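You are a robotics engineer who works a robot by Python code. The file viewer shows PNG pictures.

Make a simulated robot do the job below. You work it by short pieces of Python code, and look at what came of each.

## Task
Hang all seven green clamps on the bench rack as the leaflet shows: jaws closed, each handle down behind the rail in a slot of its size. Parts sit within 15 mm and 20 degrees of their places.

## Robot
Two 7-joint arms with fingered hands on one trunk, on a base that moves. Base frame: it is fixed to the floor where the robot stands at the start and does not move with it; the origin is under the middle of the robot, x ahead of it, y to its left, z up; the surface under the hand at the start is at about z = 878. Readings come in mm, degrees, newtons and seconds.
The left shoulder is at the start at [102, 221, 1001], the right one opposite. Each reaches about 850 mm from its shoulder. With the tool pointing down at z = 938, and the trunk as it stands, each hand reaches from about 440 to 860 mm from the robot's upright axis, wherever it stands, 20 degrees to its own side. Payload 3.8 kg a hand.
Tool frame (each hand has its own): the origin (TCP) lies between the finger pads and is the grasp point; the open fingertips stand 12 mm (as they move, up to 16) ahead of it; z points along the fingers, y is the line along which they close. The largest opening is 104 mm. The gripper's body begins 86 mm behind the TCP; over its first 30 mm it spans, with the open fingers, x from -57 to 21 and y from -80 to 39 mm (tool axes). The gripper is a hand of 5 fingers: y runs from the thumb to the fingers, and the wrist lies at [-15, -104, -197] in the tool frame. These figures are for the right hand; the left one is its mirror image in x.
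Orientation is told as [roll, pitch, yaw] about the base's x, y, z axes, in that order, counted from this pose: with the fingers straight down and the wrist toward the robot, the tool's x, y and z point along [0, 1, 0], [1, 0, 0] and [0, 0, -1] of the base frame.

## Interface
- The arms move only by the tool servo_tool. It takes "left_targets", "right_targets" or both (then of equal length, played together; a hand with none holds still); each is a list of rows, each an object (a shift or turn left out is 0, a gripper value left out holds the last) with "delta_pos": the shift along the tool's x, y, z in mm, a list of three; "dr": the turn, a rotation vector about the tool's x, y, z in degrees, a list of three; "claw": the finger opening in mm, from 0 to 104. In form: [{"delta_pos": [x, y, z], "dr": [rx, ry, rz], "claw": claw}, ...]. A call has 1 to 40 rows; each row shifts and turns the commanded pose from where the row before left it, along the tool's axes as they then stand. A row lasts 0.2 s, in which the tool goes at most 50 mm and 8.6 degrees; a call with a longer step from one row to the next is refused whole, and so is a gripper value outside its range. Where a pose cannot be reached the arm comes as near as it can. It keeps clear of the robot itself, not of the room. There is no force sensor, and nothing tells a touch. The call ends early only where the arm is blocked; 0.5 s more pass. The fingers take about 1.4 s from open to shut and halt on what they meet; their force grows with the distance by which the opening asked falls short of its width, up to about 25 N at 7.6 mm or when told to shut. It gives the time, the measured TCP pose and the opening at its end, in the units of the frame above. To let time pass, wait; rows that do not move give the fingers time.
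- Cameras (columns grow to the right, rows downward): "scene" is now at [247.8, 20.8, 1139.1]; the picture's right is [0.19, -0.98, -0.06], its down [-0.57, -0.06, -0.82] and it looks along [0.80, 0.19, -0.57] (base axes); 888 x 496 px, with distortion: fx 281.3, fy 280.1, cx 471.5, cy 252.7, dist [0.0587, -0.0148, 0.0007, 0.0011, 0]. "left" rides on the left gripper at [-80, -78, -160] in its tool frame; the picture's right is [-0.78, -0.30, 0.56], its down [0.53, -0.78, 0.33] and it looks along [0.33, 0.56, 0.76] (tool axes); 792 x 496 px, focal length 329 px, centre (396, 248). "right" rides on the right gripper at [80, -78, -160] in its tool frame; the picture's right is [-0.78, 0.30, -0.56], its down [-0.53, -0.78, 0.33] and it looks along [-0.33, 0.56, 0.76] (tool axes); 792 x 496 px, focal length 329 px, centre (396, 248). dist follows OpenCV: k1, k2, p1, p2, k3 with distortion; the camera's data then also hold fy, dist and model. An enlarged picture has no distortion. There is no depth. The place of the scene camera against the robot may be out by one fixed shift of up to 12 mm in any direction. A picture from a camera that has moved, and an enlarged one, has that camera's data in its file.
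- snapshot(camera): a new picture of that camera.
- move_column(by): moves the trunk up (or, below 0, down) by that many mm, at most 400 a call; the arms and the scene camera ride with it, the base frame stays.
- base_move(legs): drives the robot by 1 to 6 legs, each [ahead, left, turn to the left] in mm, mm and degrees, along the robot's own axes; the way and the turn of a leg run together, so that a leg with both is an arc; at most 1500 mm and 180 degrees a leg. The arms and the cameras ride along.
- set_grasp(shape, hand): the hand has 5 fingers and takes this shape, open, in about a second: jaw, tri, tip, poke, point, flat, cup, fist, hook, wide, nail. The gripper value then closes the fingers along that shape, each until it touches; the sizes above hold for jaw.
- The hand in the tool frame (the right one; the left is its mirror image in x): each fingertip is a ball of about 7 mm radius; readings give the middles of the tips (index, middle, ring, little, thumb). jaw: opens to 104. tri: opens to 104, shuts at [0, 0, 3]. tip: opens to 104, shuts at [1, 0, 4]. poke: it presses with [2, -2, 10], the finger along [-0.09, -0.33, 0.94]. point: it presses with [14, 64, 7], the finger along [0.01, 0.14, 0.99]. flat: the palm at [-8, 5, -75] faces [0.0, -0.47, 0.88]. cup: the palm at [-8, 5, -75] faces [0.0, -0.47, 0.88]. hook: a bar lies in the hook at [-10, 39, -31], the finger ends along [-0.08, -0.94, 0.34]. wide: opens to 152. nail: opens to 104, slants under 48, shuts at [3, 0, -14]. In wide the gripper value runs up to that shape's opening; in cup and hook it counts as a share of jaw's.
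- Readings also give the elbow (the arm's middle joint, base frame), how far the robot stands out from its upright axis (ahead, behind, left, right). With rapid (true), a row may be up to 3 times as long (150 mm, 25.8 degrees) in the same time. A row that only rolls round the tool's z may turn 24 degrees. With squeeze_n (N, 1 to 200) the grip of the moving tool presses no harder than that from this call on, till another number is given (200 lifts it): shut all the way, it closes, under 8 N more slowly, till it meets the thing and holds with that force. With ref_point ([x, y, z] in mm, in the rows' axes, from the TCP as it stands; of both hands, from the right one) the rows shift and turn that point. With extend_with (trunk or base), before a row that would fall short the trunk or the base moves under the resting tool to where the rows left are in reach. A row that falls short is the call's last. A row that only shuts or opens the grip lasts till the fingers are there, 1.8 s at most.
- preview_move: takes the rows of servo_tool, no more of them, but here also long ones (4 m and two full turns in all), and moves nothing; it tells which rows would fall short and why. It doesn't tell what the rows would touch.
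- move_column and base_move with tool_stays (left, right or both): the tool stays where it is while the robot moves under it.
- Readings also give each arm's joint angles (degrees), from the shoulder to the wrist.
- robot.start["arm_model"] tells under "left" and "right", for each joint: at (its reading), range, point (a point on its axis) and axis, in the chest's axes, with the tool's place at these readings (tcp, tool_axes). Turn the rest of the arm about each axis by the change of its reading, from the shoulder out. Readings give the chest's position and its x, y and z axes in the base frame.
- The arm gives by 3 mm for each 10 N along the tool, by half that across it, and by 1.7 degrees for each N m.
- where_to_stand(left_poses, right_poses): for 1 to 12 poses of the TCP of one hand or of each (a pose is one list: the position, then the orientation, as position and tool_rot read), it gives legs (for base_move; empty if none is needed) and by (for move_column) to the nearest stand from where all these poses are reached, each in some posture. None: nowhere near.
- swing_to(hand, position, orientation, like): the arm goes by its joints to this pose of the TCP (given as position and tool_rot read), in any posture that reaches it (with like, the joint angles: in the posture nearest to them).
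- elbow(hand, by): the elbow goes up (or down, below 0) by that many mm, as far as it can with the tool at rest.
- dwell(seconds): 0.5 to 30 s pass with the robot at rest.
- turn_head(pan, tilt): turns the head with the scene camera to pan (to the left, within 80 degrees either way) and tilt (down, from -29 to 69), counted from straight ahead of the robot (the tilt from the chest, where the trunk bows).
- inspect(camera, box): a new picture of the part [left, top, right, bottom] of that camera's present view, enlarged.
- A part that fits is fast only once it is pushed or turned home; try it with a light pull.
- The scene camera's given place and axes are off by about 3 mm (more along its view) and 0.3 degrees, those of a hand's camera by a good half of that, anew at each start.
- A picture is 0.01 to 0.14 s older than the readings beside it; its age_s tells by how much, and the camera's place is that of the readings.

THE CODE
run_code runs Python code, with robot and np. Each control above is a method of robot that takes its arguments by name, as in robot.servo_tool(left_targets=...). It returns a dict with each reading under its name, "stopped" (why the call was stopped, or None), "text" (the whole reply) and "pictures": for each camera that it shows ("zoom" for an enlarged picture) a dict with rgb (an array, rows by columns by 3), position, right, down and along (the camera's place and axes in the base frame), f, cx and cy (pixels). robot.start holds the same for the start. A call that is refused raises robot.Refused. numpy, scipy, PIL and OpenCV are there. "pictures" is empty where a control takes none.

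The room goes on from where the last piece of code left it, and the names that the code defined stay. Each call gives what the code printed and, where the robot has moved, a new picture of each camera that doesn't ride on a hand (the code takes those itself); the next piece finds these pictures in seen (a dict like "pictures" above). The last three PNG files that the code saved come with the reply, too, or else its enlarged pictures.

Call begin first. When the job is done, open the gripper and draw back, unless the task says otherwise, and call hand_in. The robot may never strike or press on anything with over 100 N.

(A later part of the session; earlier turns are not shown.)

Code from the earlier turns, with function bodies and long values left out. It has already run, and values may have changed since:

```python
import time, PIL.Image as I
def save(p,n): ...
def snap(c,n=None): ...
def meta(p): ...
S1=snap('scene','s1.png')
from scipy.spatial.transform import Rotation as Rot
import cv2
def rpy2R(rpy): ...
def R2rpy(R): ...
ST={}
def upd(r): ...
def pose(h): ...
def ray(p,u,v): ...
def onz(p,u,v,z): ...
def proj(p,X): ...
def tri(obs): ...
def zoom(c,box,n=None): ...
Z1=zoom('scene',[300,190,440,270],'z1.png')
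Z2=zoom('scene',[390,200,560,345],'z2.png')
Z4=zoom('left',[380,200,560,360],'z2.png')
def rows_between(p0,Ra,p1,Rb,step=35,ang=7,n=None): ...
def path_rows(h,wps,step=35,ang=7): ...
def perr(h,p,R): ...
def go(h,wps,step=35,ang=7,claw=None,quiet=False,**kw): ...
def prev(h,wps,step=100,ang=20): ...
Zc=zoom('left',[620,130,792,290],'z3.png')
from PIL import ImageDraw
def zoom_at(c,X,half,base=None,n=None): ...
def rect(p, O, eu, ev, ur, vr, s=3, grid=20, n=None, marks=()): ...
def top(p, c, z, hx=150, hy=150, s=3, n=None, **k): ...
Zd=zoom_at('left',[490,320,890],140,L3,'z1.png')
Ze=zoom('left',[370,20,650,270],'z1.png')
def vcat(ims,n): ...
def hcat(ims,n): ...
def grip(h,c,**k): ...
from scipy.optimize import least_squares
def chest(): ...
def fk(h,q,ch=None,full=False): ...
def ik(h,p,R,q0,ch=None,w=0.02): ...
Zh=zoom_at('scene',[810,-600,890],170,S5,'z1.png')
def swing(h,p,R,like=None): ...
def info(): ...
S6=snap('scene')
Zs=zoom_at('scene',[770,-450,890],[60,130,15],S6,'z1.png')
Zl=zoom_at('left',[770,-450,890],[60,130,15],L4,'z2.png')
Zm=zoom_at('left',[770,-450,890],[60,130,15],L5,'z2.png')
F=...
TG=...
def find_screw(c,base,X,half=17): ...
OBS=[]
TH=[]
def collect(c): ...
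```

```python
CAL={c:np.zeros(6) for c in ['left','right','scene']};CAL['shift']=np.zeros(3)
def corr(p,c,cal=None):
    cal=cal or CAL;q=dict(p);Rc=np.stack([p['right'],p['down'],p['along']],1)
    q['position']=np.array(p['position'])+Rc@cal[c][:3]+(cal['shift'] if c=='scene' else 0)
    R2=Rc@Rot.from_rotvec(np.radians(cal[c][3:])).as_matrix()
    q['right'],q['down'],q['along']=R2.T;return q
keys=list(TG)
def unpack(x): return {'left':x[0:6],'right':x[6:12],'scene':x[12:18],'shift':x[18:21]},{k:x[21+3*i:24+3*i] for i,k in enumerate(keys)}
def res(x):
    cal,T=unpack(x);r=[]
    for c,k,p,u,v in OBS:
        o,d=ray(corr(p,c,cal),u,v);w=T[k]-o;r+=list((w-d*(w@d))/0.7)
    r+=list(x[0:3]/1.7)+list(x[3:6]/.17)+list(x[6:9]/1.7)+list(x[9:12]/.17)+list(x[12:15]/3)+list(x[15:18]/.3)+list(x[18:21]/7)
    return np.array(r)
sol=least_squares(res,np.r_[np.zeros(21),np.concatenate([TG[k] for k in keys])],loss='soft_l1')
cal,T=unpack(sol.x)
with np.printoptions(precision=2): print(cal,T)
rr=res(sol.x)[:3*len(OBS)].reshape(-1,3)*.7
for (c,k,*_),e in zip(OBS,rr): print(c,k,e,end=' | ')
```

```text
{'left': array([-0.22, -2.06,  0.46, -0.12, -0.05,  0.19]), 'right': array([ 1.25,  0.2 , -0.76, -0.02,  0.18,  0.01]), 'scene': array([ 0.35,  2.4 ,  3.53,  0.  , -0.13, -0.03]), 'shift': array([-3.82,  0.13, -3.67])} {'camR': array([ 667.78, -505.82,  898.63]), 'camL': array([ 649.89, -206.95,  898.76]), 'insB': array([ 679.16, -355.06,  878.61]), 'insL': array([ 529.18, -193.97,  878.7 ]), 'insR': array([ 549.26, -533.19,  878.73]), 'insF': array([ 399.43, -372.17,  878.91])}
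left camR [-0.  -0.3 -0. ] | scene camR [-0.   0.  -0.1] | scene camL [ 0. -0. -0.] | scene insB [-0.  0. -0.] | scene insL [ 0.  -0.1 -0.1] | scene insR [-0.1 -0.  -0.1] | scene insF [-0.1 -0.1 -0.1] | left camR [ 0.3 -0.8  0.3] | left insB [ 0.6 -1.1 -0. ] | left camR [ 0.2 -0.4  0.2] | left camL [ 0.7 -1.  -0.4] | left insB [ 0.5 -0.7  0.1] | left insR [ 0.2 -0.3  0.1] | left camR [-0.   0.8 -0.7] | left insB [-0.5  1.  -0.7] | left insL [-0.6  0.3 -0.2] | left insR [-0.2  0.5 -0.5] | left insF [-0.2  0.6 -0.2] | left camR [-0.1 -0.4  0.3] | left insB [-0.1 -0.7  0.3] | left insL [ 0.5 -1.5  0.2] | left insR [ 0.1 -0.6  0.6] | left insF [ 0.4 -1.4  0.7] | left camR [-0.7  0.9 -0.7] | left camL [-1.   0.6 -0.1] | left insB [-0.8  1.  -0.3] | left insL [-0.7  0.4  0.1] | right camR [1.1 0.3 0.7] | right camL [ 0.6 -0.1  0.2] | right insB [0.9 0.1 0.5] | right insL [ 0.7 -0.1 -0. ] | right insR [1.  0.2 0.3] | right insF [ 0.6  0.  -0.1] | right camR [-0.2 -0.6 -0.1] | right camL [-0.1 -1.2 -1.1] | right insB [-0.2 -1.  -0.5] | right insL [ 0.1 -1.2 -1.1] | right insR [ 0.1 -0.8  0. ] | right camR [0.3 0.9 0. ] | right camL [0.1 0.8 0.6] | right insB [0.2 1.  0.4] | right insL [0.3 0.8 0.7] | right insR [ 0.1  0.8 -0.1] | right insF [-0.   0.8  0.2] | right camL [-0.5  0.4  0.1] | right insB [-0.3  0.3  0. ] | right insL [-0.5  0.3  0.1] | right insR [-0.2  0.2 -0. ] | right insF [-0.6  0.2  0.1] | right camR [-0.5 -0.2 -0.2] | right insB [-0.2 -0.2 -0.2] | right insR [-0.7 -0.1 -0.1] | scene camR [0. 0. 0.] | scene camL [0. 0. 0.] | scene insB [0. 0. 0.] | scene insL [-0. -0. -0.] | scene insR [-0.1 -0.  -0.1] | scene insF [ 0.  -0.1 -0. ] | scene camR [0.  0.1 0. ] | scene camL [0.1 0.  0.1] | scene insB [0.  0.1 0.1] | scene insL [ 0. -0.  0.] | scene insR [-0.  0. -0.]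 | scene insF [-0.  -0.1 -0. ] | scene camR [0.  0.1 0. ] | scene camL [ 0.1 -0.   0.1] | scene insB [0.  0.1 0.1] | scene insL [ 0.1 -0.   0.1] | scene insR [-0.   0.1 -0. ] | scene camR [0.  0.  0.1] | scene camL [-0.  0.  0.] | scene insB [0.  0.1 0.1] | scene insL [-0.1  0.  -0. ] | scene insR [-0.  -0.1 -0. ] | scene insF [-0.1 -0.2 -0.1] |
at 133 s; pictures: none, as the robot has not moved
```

```python
CAL=cal
_snap,_zoom=snap,zoom
def snap(c,n=None):
    p=corr(robot.snapshot(camera=c)['pictures'][c],c)
    if n: save(p,n)
    return p
def zoom(c,box,n=None):
    p=corr(robot.inspect(camera=c,box=[int(b) for b in box])['pictures']['zoom'],c)
    if n: save(p,n)
    return p
for n in ['Zl','Zm','Z4','Zc','Zd','Ze','L1','L2','L3','L4','L5']: globals()[n]=corr(globals()[n],'left')
for n in ['Zs','Z1','Z2','Zf','Zg','Zh','S0','S1','S2','S3','S4','S5','S6']: globals()[n]=corr(globals()[n],'scene')
F={'rivet':[(Zl,622,190),(Zm,534,156),(Zs,803,290),(Zh,419,292)],
'pin':[(Zl,185,437),(Zs,76,308),(Zh,108,370)],
'boardcorner':[(Zl,687,257),(Zm,599,211),(Zs,792,358)],
'blk_in_low':[(Zl,430,249),(Zm,415,250),(Zs,570,252),(Zh,297,292)],
'blk_in_up':[(Zl,510,202),(Zm,460,187),(Zs,698,251),(Zh,347,279)],
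'blk_out_low':[(Zl,481,309),(Zm,471,303),(Zs,565,316),(Zh,338,326)],
'blk_out_up':[(Zl,570,259),(Zm,519,232),(Zs,697,315),(Zh,392,312)],
'handle_tip':[(Zl,205,283),(Zm,248,330),(Zs,285,190),(Zh,97,280)],
'ferrule':[(Zl,328,205),(Zs,521,187),(Zh,205,258)],
'bar_end_out':[(Zl,191,456),(Zs,61,326),(Zh,112,382)],
'bar_end_in':[(Zl,173,426),(Zs,72,294),(Zh,91,362)],
'bar_blk_in':[(Zl,441,270),(Zm,431,268),(Zs,567,288)],
'pad_top':[(Zl,444,123),(Zm,389,117),(Zs,718,162),(Zh,288,230)],
}
for k,o in F.items(): print(k,*tri(o))
print('rack')
print('screwR',tri([(Z4,543,268),(Ze,574,302),(Z2,551,428)]))
print('screwL',tri([(Z4,293,427),(Zc,485,395),(Z2,281,353)]))
print('rail FL top',tri([(Zc,442,331),(Z2,211,180),(Z1,665,385)]))
print('board top FL',tri([(Zc,344,80),(Z1,696,139)]))
print('seam R',tri([(Z4,521,157),(Ze,616,53)]))
print('foot', tri([(Z2,599,471),(S1,380,229)]))
print('leaflet1 top right', tri([(Z2,298,233),(S1,70,55),(Zd,303,79)]))
print('leaflet1 bot right', tri([(S1,107,356),(Zd,516,339)]))
```

```text
rivet [ 750.9 -550.1  877.7] [0.8, 0.3, 0.5, 0.3]
pin [ 743.8 -323.7  873.4] [1.0, 0.6, 0.6]
boardcorner [ 715.5 -547.6  877.1] [0.8, 0.3, 0.7]
blk_in_low [ 768.2 -476.5  879.4] [0.4, 0.4, 0.2, 0.2]
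blk_in_up [ 769.7 -515.8  879.3] [0.8, 0.8, 1.0, 0.7]
blk_out_low [ 734.4 -476.9  878.4] [1.3, 1.0, 1.4, 2.1]
blk_out_up [ 736.2 -517.2  878.6] [1.5, 0.8, 1.4, 2.1]
handle_tip [ 817.1 -374.5  871.7] [0.4, 0.6, 0.9, 0.4]
ferrule [ 818.  -453.9  872.8] [1.2, 0.6, 0.9]
bar_end_out [ 735.  -321.   872.2] [0.7, 0.6, 0.6]
bar_end_in [ 752.7 -319.9  872.5] [0.7, 0.6, 0.3]
bar_blk_in [ 758.9 -475.   872.3] [0.2, 0.8, 0.8]
pad_top [ 821.6 -519.7  879.7] [0.7, 0.2, 0.8, 0.3]
rack
screwR (array([727.2, 225.1, 877.5]), [2.0, 0.9, 1.3])
screwL (array([708. , 504.6, 880.7]), [2.0, 0.6, 1.8])
rail FL top (array([ 695.2,  552.2, 1075.7]), [1.0, 0.8, 1.0])
board top FL (array([ 746.4,  554.8, 1190. ]), [0.1, 0.1])
seam R (array([ 737.2,  177.6, 1076.3]), [0.8, 0.8])
foot (array([705.9, 171.5, 865.9]), [0.2, 0.2])
leaflet1 top right (array([ 591.6,  389.5, 1125. ]), [1.1, 0.8, 0.5])
leaflet1 bot right (array([439.2, 381. , 866.2]), [0.2, 0.2])
at 133 s; pictures: none, as the robot has not moved
```

```python
def fine(h,p,R,tol=0.9,n=2):
    for i in range(n):
        e=perr(h,np.array(p,float),R)
        if np.linalg.norm(e[0])<tol and np.linalg.norm(e[1])<0.5: break
        go(h,[(p,R)],quiet=True)
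    e=perr(h,np.array(p,float),R);print(h,'fine',np.array(ST[h+'_position']),np.array(ST[h+'_tool_rot']),'err',e[0],e[1],'q',np.array(ST[h+'_joint angles']))
def tips(h):
    p,R=pose(h);return p+np.array(ST[h+'_fingertips'])@R.T
def mark(p,X,n=None,col='red',r=3):
    im=I.fromarray(p['rgb']) if isinstance(p,dict) else p
    d=ImageDraw.Draw(im)
    for u,v in proj(p,X): d.ellipse([u-r,v-r,u+r,v+r],fill=col)
    if n: im.save(n)
    return im
upd(robot.turn_head(pan=10,tilt=25))
G=np.array([747.9,-454,873.5]);RG=rpy2R([0,0,1.8])
go('left',[([650,-400,1050],RG),(G+[0,0,60],RG)],claw=30)
go('left',[(G+[0,0,22],RG)],step=15);fine('left',G+[0,0,22],RG)
print(tips('left'))
z=zoom_at('scene',G+[0,0,20],[40,70,30]);mark(z,tips('left'),'z1.png')
z=zoom_at('left',G+[0,0,10],[40,40,20]);mark(z,tips('left'),'z2.png')
```

```text
left at [ 744.9 -456.4  936.9] [0.1 0.3 1.4] err [-3.  -2.4  3.4] [ 0.1  0.3 -0.4] gap 29.7 q [ 81.7  14.8 -57.1  55.9  39.9 -72.1  34.2]
left at [ 747.1 -450.9  894.8] [-0.7  0.1  1.9] err [-0.8  3.1 -0.7] [-0.7  0.1  0.1] gap 29.7 q [ 78.2  14.4 -57.4  53.7  38.2 -67.3  34.7]
left fine [ 747.5 -455.5  894.7] [ 0.  -0.3  1.9] err [-0.4 -1.5 -0.8] [ 0.  -0.3  0.1] q [ 78.2  13.9 -57.8  53.8  37.3 -67.2  35.3]
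[[ 770.  -463.7  890.7]
 [ 769.4 -445.4  892.3]
 [ 739.7 -430.7  949.2]
 [ 737.9 -418.4  956.9]
 [ 724.9 -456.   891.8]]
at 143 s; pictures: scene, z1.png, z2.png
```

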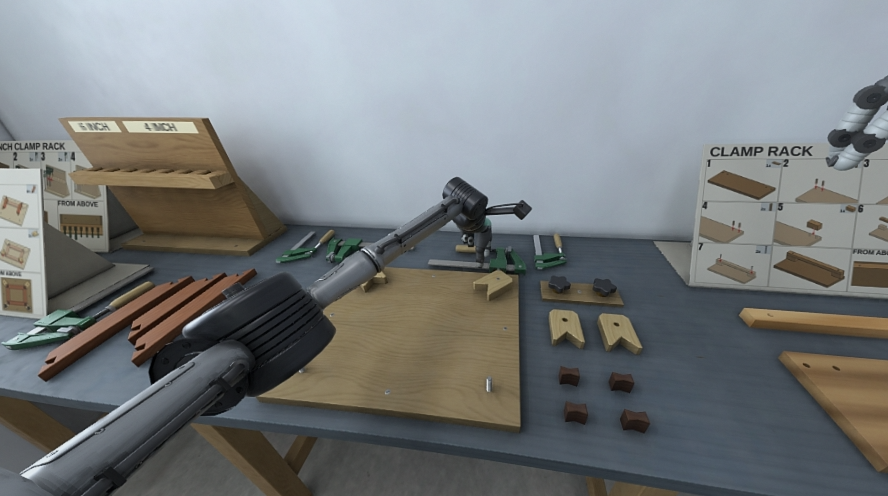

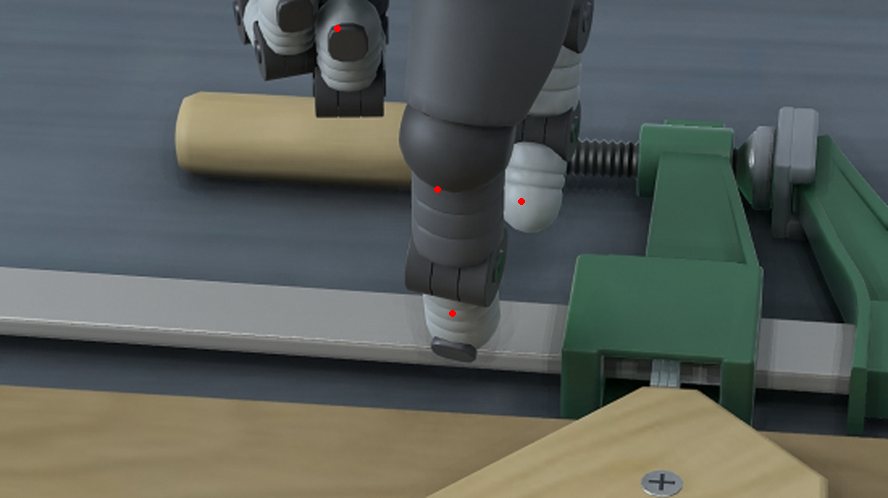

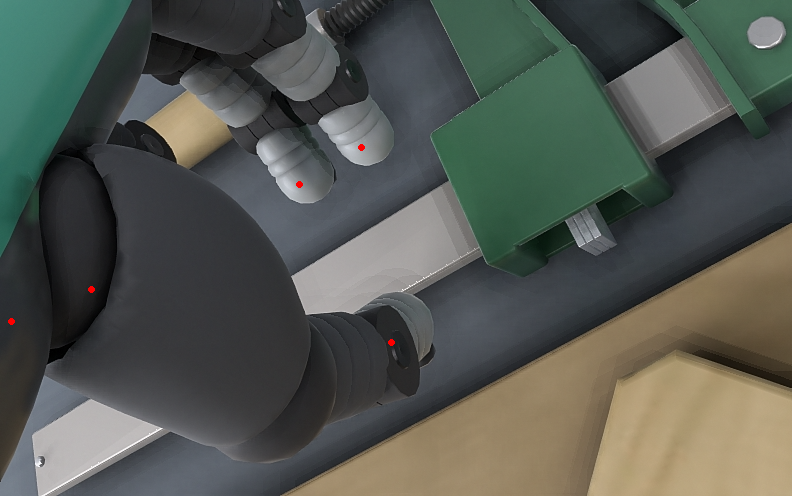

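```python
EST={}
def mpose(h): return np.array(ST[h+'_position'],float), rpy2R(ST[h+'_tool_rot'])
def pose(h):
    m=mpose(h)
    if h in EST:
        e=EST[h]
        if np.linalg.norm(e[0]-m[0])<2.0 and np.degrees(Rot.from_matrix(e[1]@m[1].T).magnitude())<0.6: return e[0].copy(),e[1].copy()
    return m
def perr(h,p,R):
    a,Ra=mpose(h); return a-p, np.degrees(Rot.from_matrix(Ra@R.T).as_rotvec())
def go(h,wps,step=35,ang=7,claw=None,quiet=False,K=0.5,**kw):
    rows,p,R=path_rows(h,wps,step,ang)
    if claw is not None: rows[0]['claw']=claw
    rows+=[{'delta_pos':[0,0,0]}]*2
    for i in range(0,len(rows),40):
        r=upd(robot.servo_tool(**{h+'_targets':rows[i:i+40]},**kw))
        e=perr(h,p,R)
        if r.get('stopped') or 'short' in r['text']: print([l for l in r['text'].split('\n') if 'short' in l or 'stop' in l]); break
    e=perr(h,p,R)
    EST[h]=(p+K*e[0],Rot.from_rotvec(np.radians(K*e[1])).as_matrix()@R)
    if not quiet or np.linalg.norm(e[0])>5: print(h,'at',np.array(ST[h+'_position']),np.array(ST[h+'_tool_rot']),'err',e[0],e[1],'gap',ST[h+'_finger_gap'],'q',np.array(ST[h+'_joint angles']))
    r['ok']=np.linalg.norm(e[0])<6 and np.linalg.norm(e[1])<3
    return r
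G=np.array([747.9,-455,873.3])
go('left',[(G,RG)],step=8)
print(tips('left'))
z=zoom_at('left',G+[0,0,0],[40,40,20]);mark(z,tips('left'),'z1.png')
grip('left',0)
go('left',[(G+[0,0,25],RG)],step=6)
print(ST['left_fingertips'])
z=zoom_at('scene',G+[20,0,20],[50,130,30],n='z2.png')
snap('left','z3.png');
```

```text
left at [ 749.1 -454.   872.3] [-0.2  0.3  2. ] err [ 1.2  1.  -1. ] [-0.2  0.3  0.2] gap 29.7 q [ 78.1  13.8 -60.5  51.8  38.9 -64.7  35.9]
[[ 771.  -462.7  868.7]
 [ 770.4 -444.4  870.2]
 [ 741.1 -429.6  927.3]
 [ 739.4 -417.3  935. ]
 [ 725.9 -455.1  870.1]]
left gap 12.9 [[-8.7, 14.8, 4.2], [9.4, 14.0, 3.7], [24.9, -7.1, -60.8], [36.2, -8.0, -66.0], [0.0, -13.8, 2.7]]
left at [ 747.6 -457.6  897.4] [-0.2  0.3  2. ] err [-0.3 -2.6 -0.9] [-0.2  0.3  0.2] gap 11.9 q [ 79.6  14.3 -59.5  53.8  39.4 -67.8  35.7]
[[-10.9, 13.5, 4.4], [8.2, 14.4, 3.2], [24.9, -3.8, -64.0], [37.4, -5.0, -70.0], [0.0, -13.8, 2.7]]
at 151 s; pictures: scene, z1.png, z2.png, z3.png
```

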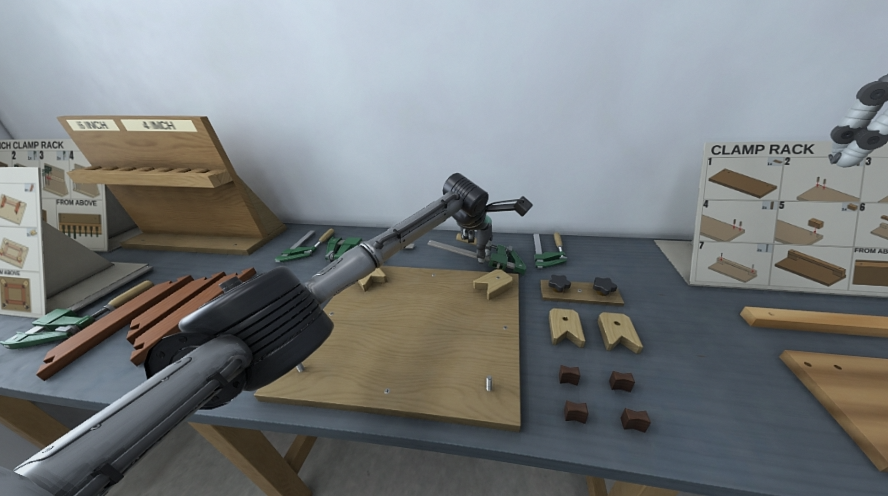

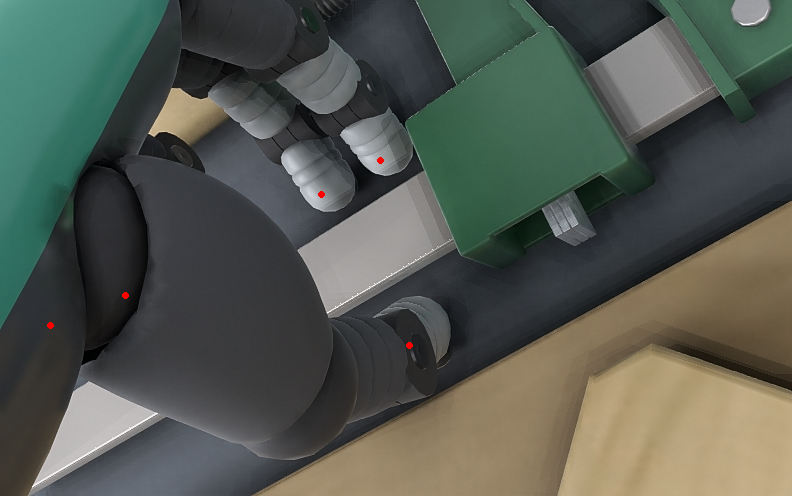

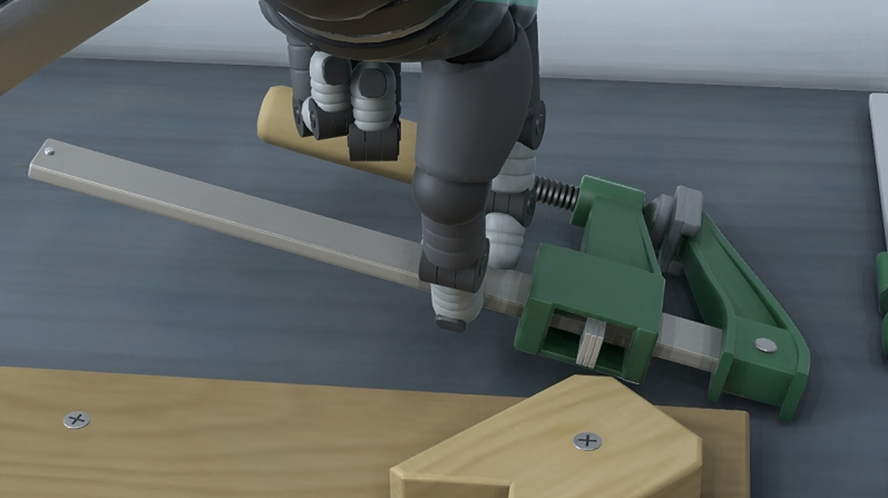

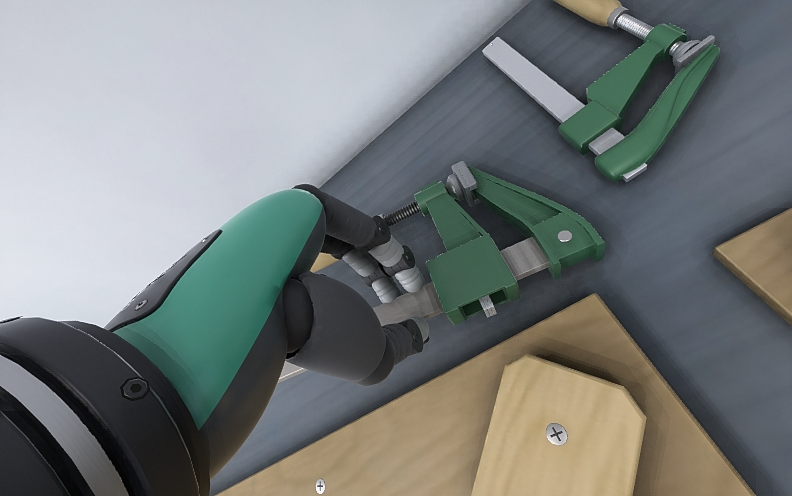

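```python
go('left',[(G+[0,1.5,0.5],RG)],step=5)
grip('left',30)
go('left',[(G+[0,0,70],RG)],step=15)
grip('left',104)
za=zoom_at('left',[770,-480,870],[60,80,10],n='z1.png')
top(za,[770,-480],872,70,100,s=5,n='z2.png',grid=10)
zb=zoom_at('scene',[770,-450,870],[60,130,15],n='z3.png')
```

```text
left at [ 748.4 -452.5  875.2] [0.1 0.  1.6] err [0.5 1.  1.4] [ 0.1  0.  -0.2] gap 11.8 q [ 77.8  14.2 -59.8  52.6  38.5 -65.1  35.3]
left gap 31.7 [[-8.7, 21.8, 3.7], [8.7, 22.4, 4.3], [24.6, -7.9, -58.1], [36.2, -8.8, -64.1], [-0.1, -23.1, 3.3]]
left at [ 747.1 -456.6  944.2] [0.1 0.  1.6] err [-0.8 -1.6  0.9] [ 0.1  0.  -0.2] gap 31.7 q [ 82.9  14.1 -57.1  54.9  40.  -72.6  33.9]
left gap 104.0 [[-9.3, 59.1, 3.5], [8.0, 58.9, 4.5], [25.3, -8.1, -54.4], [36.2, -7.9, -62.0], [0.3, -59.0, 2.4]]
at 163 s; pictures: scene, z1.png, z2.png, z3.png
```

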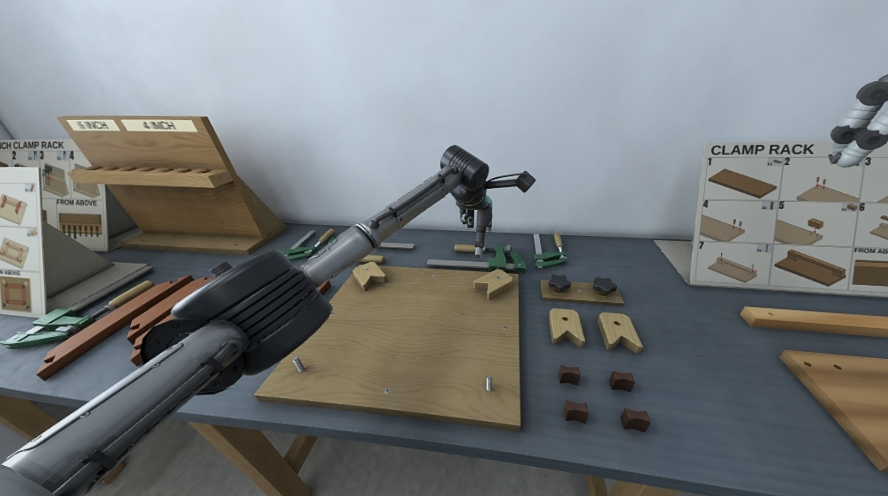

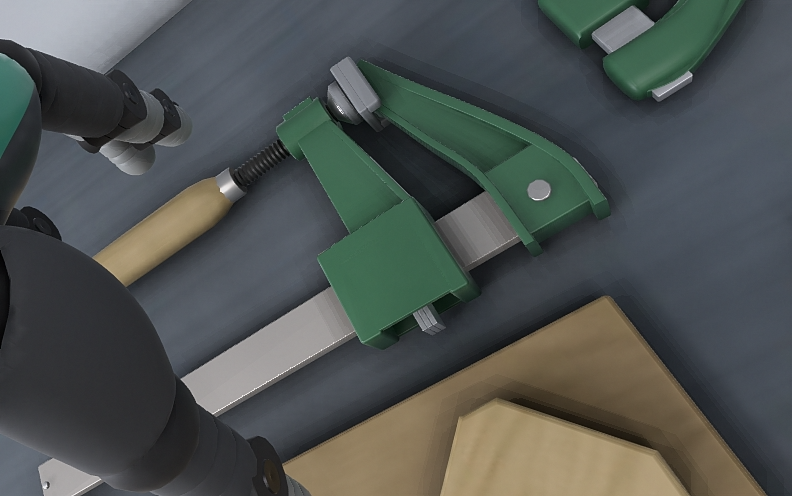

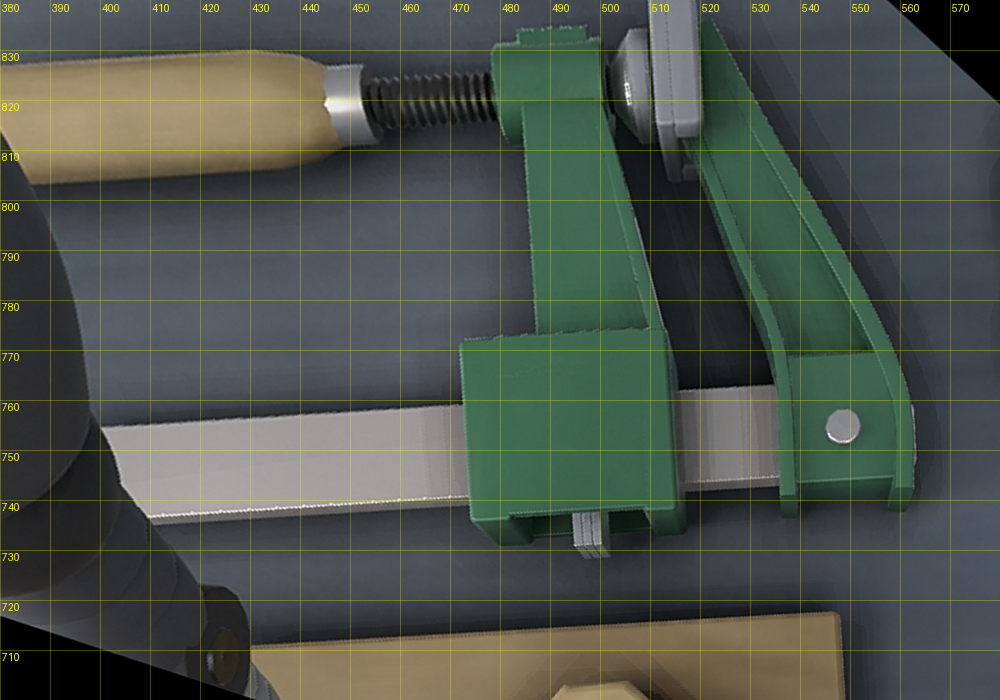

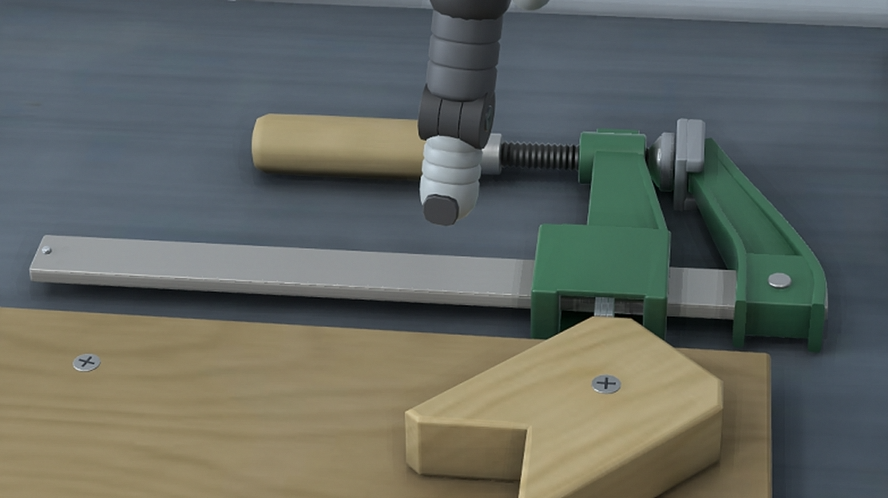

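```python
def unit(v): v=np.array(v,float); return v/np.linalg.norm(v)
def flat_frame(rivet,pin,zmid,a0):
    A=unit(np.r_[(pin-rivet)[:2],0]);N=np.array([0,0,-1.]);B=np.cross(N,A)
    return np.r_[rivet[:2],zmid]-a0*A,np.stack([A,B,N],1)
P={k:tri(o)[0] for k,o in F.items()}
C0=flat_frame(P['rivet'],P['pin'],870.2,13)
for k in P: print(k,C0[1].T@(P[k]-C0[0]))
def cview(p,C,n0=0,ar=(-15,255),br=(-35,95),s=4,n=None,grid=10):
    # right = -a (labels are -a), up = b
    return rect(p,C[0]+n0*C[1][:,2],-C[1][:,0],C[1][:,1],(-ar[1],-ar[0]),br,s,grid=grid,n=n)
cview(Zl,C0,0,n='z1.png',s=5)
cview(Zl,C0,-7,n='z2.png',s=8,ar=(-10,120))
```

```text
rivet [13.  -0.  -7.5]
pin [239.4  -0.   -3.2]
boardcorner [ 16.6 -35.3  -6.9]
blk_in_low [86.  19.6 -9.2]
blk_in_up [46.7 19.9 -9.1]
blk_out_low [ 86.7 -14.2  -8.2]
blk_out_up [ 46.3 -13.6  -8.4]
handle_tip [186.4  71.6  -1.5]
ferrule [107.   70.1  -2.6]
bar_end_out [242.4  -8.7  -2. ]
bar_end_in [243.    9.   -2.3]
bar_blk_in [87.8 10.4 -2.1]
pad_top [41.1 71.6 -9.5]
at 163 s; pictures: z1.png, z2.png
```

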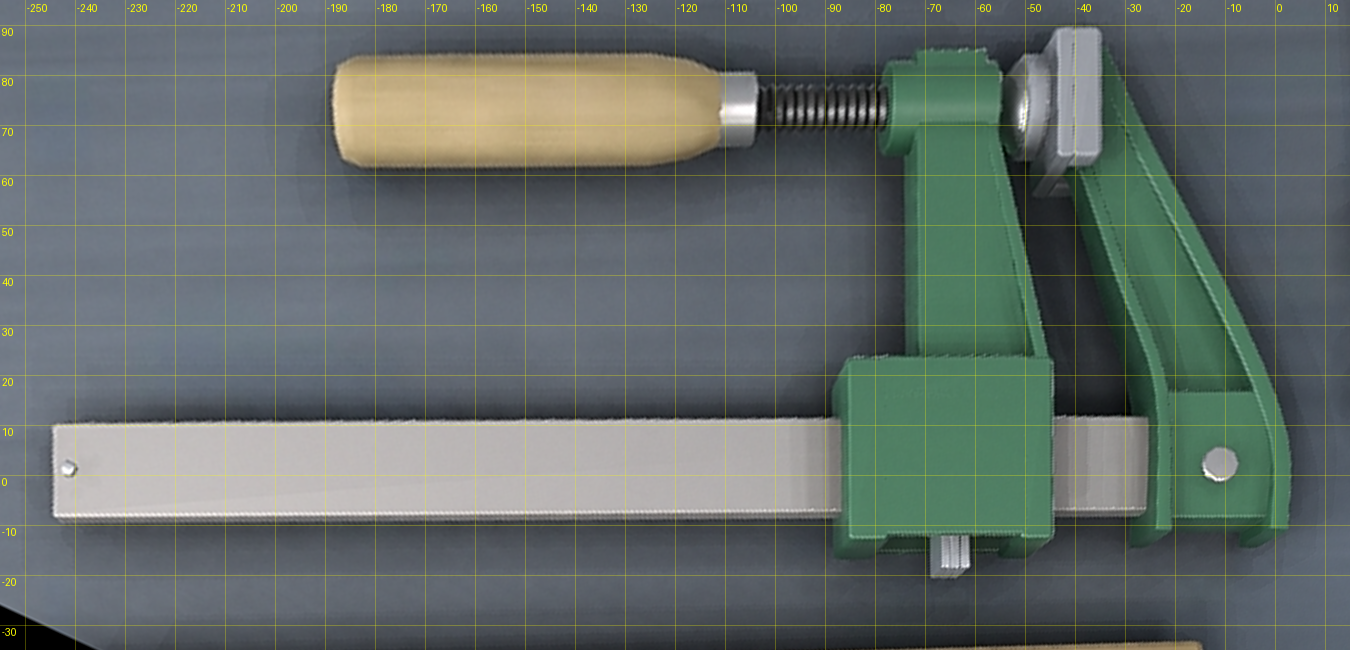

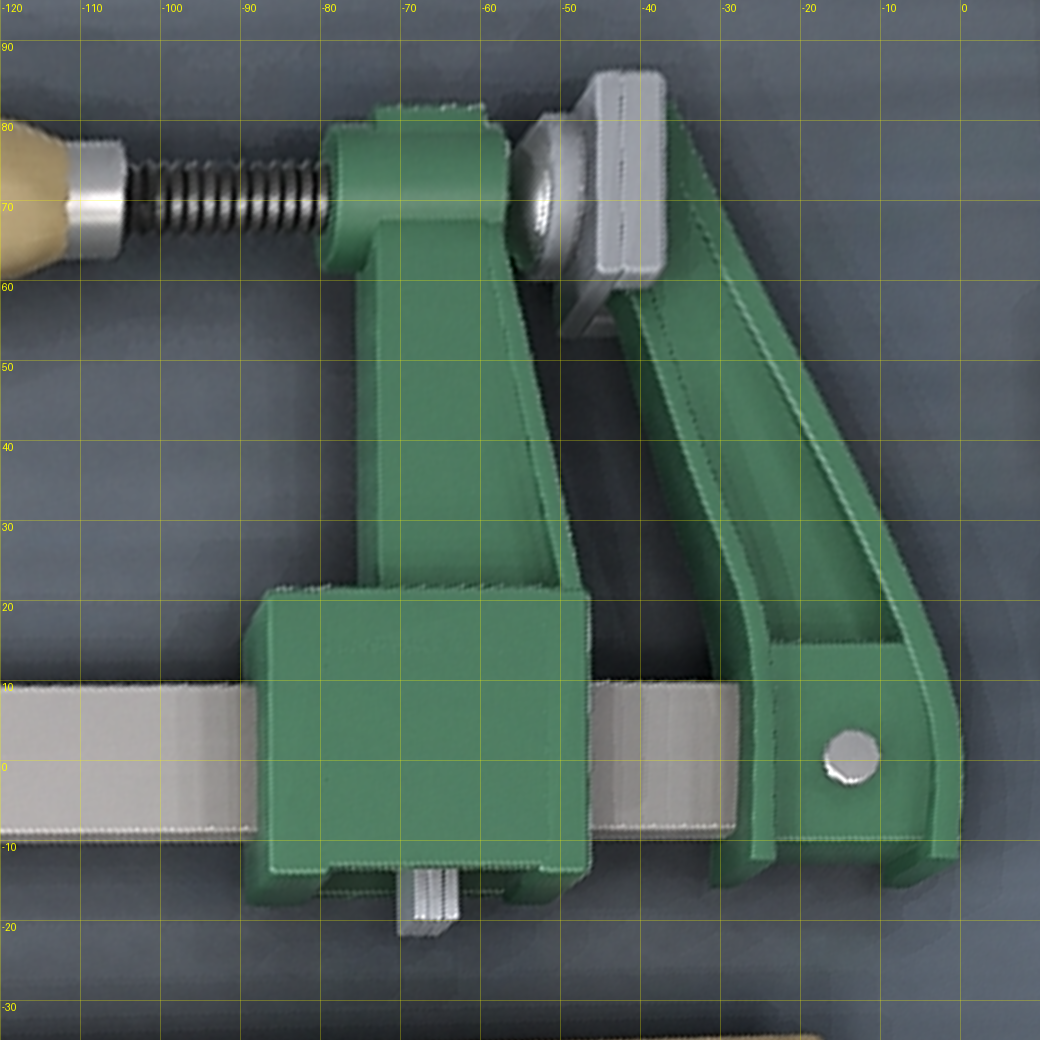

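```python
def box(a0,a1,b0,b1,n):
    c=[(a0,b0),(a1,b0),(a1,b1),(a0,b1),(a0,b0)];L=[[(a,b,s*n) for a,b in c] for s in(1,-1)]
    return L+[[(a,b,n),(a,b,-n)] for a,b in c[:4]]
def ring(a,b,r): return [[(a,b+r*np.cos(t),r*np.sin(t)) for t in np.linspace(0,2*np.pi,17)]]
MOD={'L':dict(kp=dict(rivet=(13,0,-7.5),rivet2=(13,0,7.5),pin=(239.4,0,-3.2),pin2=(239.4,0,3.2),bil=(86.3,20,-9.3),biu=(46.6,20,-9.3),bol=(86.3,-14,-9.3),bou=(46.6,-14,-9.3),bil2=(86.3,20,9.3),biu2=(46.6,20,9.3),bol2=(86.3,-14,9.3),bou2=(46.6,-14,9.3),tip=(187,70.7,0),fer=(107.5,70.7,0),beo=(243,-9,-2.5),bei=(243,9,-2.5),beo2=(243,-9,2.5),bei2=(243,9,2.5),pad=(41.3,71.6,-10),pad2=(41.3,71.6,10),clutch=(66,-20,0)),
  wire=box(26,243,-9,9,2.5)+box(46.5,86.5,-14,20,9.5)+box(37,45,59,84,10)+ring(185,70.7,11)+ring(125,70.7,11)+ring(104,70.7,7)+[[(45,70.7,0),(187,70.7,0)]]+[[(26,-12,s),(0,-12,s),(0,5,s),(7,22,s*.9),(35,80,s*.5)] for s in(8,-8)],zmid=870.2)}
def c2w(C,X): return C[0]+np.array(X,float)@C[1].T
def overlay(p,C,m,n=None,col=(255,0,0,170),im=None):
    im=im or I.fromarray(p['rgb']);d=ImageDraw.Draw(im,'RGBA')
    for l in MOD[m]['wire']: d.line([tuple(x) for x in proj(p,c2w(C,l))],fill=col,width=1)
    if n: im.save(n)
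    return im
def fit(m,obs,C,flat=False,wp=0.02,wr=0.03):
    # obs: (picture,key,u,v)
    def mk(x):
        if flat: return C[0]+[x[0],x[1],0],Rot.from_euler('z',x[2],degrees=True).as_matrix()@C[1]
        return C[0]+x[:3],Rot.from_rotvec(np.radians(x[3:])).as_matrix()@C[1]
    def f(x):
        Cn=mk(x);r=[]
        for p,k,u,v in obs:
            o,d=ray(p,u,v);w=c2w(Cn,MOD[m]['kp'][k] if isinstance(k,str) else k)-o;r+=list(w-d*(w@d))
        return np.r_[r,(np.zeros(3) if flat else np.r_[wp*x[:3],wr*x[3:]])]
    s=least_squares(f,np.zeros(3 if flat else 6));Cn=mk(s.x)
    print('fit resid',np.linalg.norm(s.fun[:3*len(obs)].reshape(-1,3),axis=1),'change',s.x)
    return Cn
def flat0(x,y,yawb,m):
    B=np.array([np.cos(np.radians(yawb)),np.sin(np.radians(yawb)),0]);N=np.array([0,0,-1.]);A=np.cross(B,N)
    return np.array([x,y,MOD[m]['zmid']]),np.stack([A,B,N],1)
C=fit('L',[(zb,'rivet',779,280),(zb,'pin',46,250),(za,'rivet',539,190),(za,'pin',45,485),(za,'bil',319,258),(za,'bol',363,343)],C0,flat=True)
G=c2w(C,[81,34,-3.3]);RG=C[1].copy();print(G,R2rpy(RG))
go('left',[(G+[0,0,45],RG)],step=15);go('left',[(G+[0,0,22],RG)],step=8);fine('left',G+[0,0,22],RG)
print((tips('left')-C[0])@C[1])
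z=zoom_at('left',G+[0,0,10],[70,40,20]);overlay(z,C,'L','z1.png',im=mark(z,tips('left')))
z=zoom_at('scene',G+[0,0,20],[60,70,30]);overlay(z,C,'L','z2.png',im=mark(z,tips('left')))
```

```text
fit resid [0.3 0.8 0.7 0.8 0.5 0.5] change [1.5 1.3 1.4]
[ 782.2 -479.   873.5] [0.  0.  3.2]
left at [ 782.2 -478.2  917.3] [0.  0.  3.2] err [-0.   0.8 -1.2] [0. 0. 0.] gap 104.0 q [ 88.   -0.1 -57.3  27.5  39.1 -61.6  28.8]
left at [ 782.9 -480.6  894.2] [ 0.  -0.1  3.2] err [ 0.7 -1.6 -1.3] [ 0.  -0.1  0. ] gap 104.0 q [ 86.6  -1.3 -57.4  24.8  38.4 -58.7  28.6]
left fine [ 782.4 -478.3  895.6] [ 0.  -0.1  3.2] err [0.2 0.7 0.1] [ 0.  -0.1  0. ] q [ 86.4  -0.8 -57.4  25.8  38.4 -59.1  28.8]
[[ 72.1  93.2 -21.9]
 [ 89.4  93.  -20.9]
 [106.6  26.  -79.7]
 [117.5  26.1 -87.3]
 [ 81.6 -24.9 -22.9]]
at 171 s; pictures: scene, z1.png, z2.png
```

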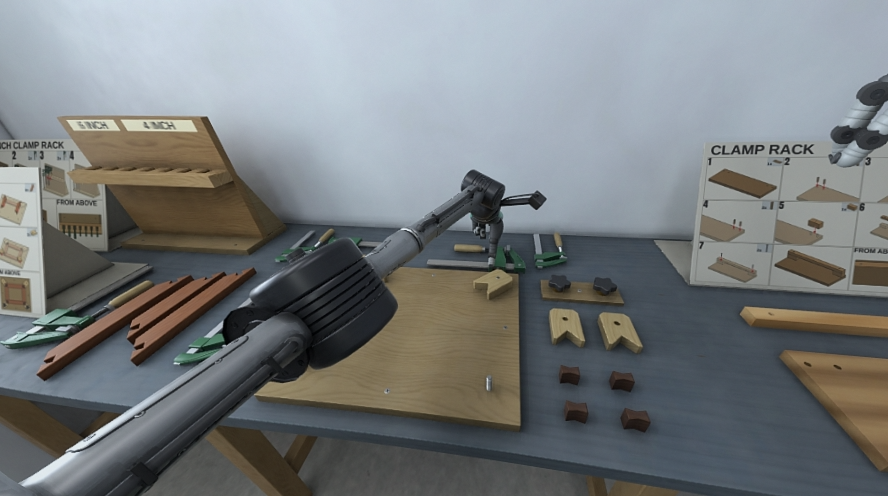

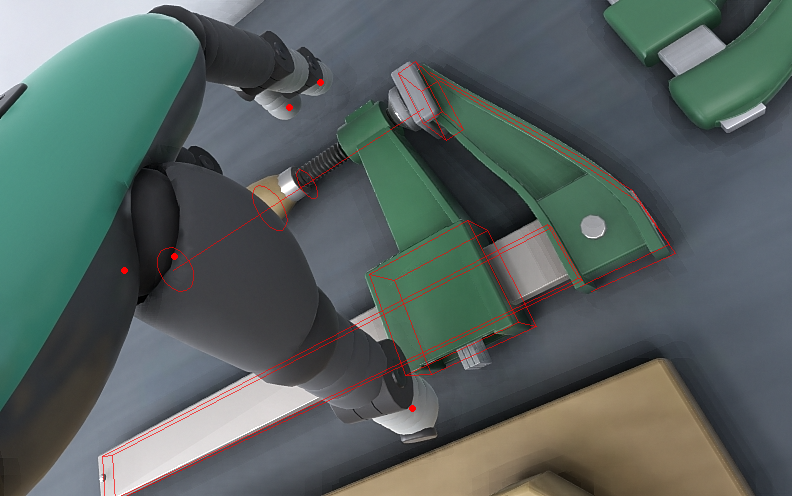

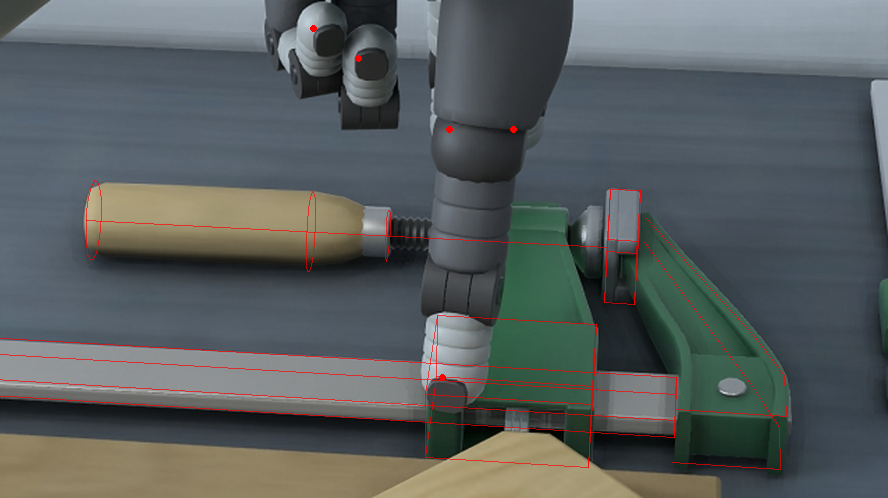

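```python
go('left',[(G+[0,0,-0.5],RG)],step=7)
print((tips('left')-C[0])@C[1])
grip('left',0)
print((tips('left')-C[0])@C[1])
def rel(h,C): p,R=mpose(h); return R.T@(C[0]-p),R.T@C[1]
def held(h,T): p,R=mpose(h); return p+R@T[0],R@T[1]
TL=rel('left',C)
go('left',[(G+[0,0,25],RG)],step=6)
print(ST['left_fingertips'])
zb=zoom_at('scene',G+[0,20,20],[60,140,30]);overlay(zb,held('left',TL),'L','z1.png')
za=zoom_at('left',G+[0,-20,25],[70,70,20]);overlay(za,held('left',TL),'L','z2.png');
```

```text
left at [ 781.9 -479.   874.3] [0.  0.  3.2] err [-0.3 -0.   1.3] [0. 0. 0.] gap 104.0 q [ 86.5  -2.9 -61.7  20.   42.4 -54.6  28.1]
[[ 71.7  92.9   0.1]
 [ 89.   92.7   1.1]
 [106.3  25.7 -57.8]
 [117.2  25.9 -65.4]
 [ 81.2 -25.9  -2.1]]
left gap 97.5 [[-9.3, 53.6, 4.0], [7.1, 47.4, 3.7], [25.3, -8.1, -54.4], [36.2, -7.9, -62.0], [0.2, -59.7, 1.3]]
[[ 71.7  87.4   0.6]
 [ 88.1  81.2   0.3]
 [106.3  25.7 -57.8]
 [117.2  25.9 -65.4]
 [ 81.2 -25.9  -2.1]]
left at [ 782.4 -478.5  899.6] [ 0.  -0.1  3.2] err [0.2 0.5 1.1] [ 0.  -0.1  0. ] gap 3.0 q [ 88.8   0.1 -67.1  25.4  47.5 -57.7  30.3]
[[-9.0, 11.9, 4.1], [9.3, 6.2, 4.1], [24.8, -6.7, -55.7], [36.9, -8.5, -62.1], [-0.4, -10.0, 3.1]]
at 178 s; pictures: scene, z1.png, z2.png
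```

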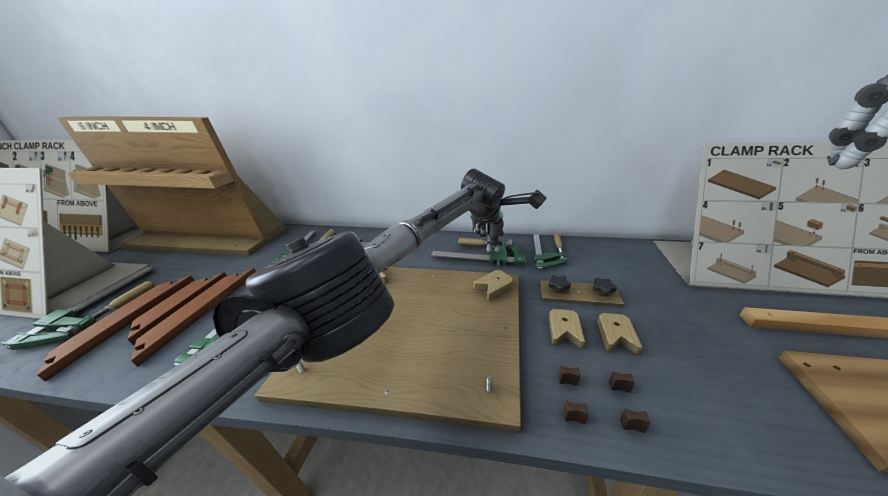

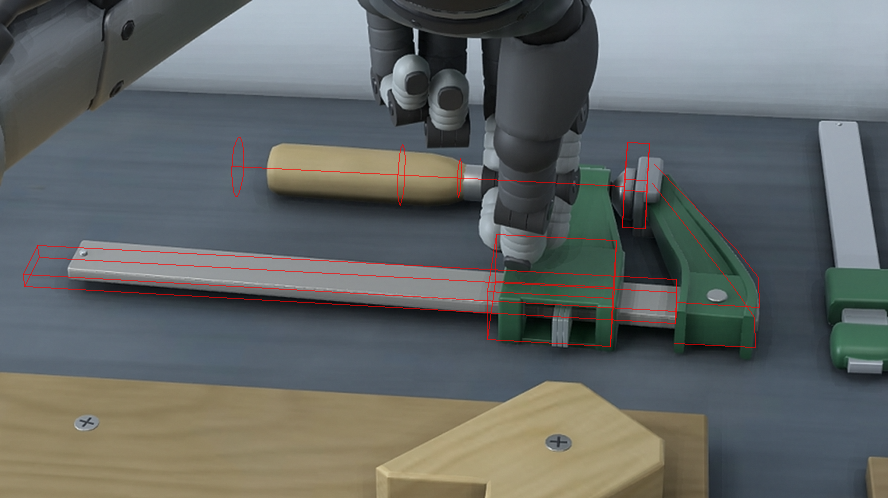

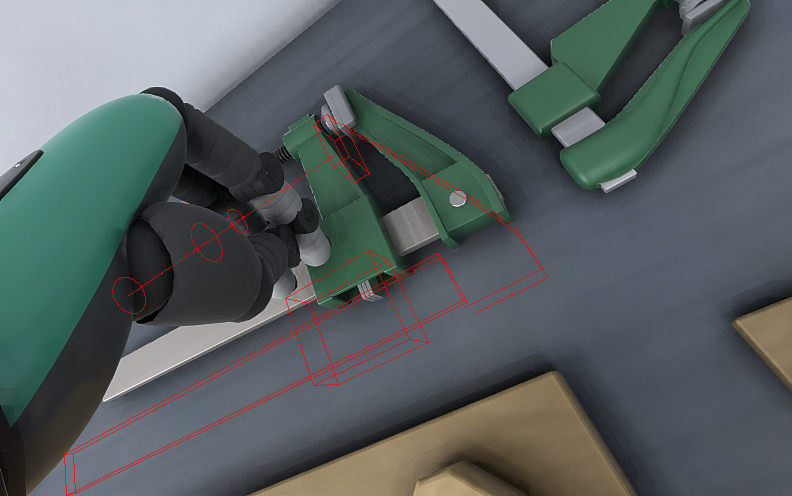

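```python
go('left',[(G+[-20,0,80],RG)],step=15)
grip('left',104)
upd(robot.base_move(legs=[[55,0,0]]));info()
za=zoom_at('left',[810,-480,870],[60,90,10],n='z1.png')
zb=zoom_at('scene',[810,-450,870],[60,130,15],n='z3.png')
```

```text
left at [ 764.  -479.3  952.2] [0.2 0.1 3.2] err [ 1.8 -0.3 -1.3] [0.2 0.1 0. ] gap 0.1 q [ 89.9   8.1 -65.9  42.8  46.6 -68.2  35.7]
left gap 98.1 [[-8.7, 58.5, 2.1], [8.3, 59.7, 4.2], [25.2, -6.9, -55.3], [36.5, -7.9, -61.4], [0.3, -58.7, 3.0]]
robot x, y, heading [82.0, -570.3, 1.4]
trunk travel left (down, up) [-221.0, 236.0]
chest position [94.4, -570.4, 1148.4]
chest axes [[0.9889, 0.0208, -0.1474], [-0.021, 0.9998, 0.0001], [0.1474, 0.003, 0.9891]]
stands out [817.0, 375.0, 333.0, 549.0]
left_position [819.7, -477.7, 949.5]
left_tool_rot [0.2, 0.2, 3.3]
left_joint angles [89.8, 8.1, -66.0, 43.0, 46.5, -68.3, 35.8]
left_elbow [418.1, -328.4, 1110.7]
right_position [515.9, -847.6, 1206.8]
right_tool_rot [0.3, 0.1, 59.9]
right_joint angles [92.2, 63.3, -33.9, 97.1, 109.4, -105.6, -15.6]
right_elbow [289.1, -1038.3, 1149.2]
at 191 s; pictures: scene, z1.png, z3.png
```

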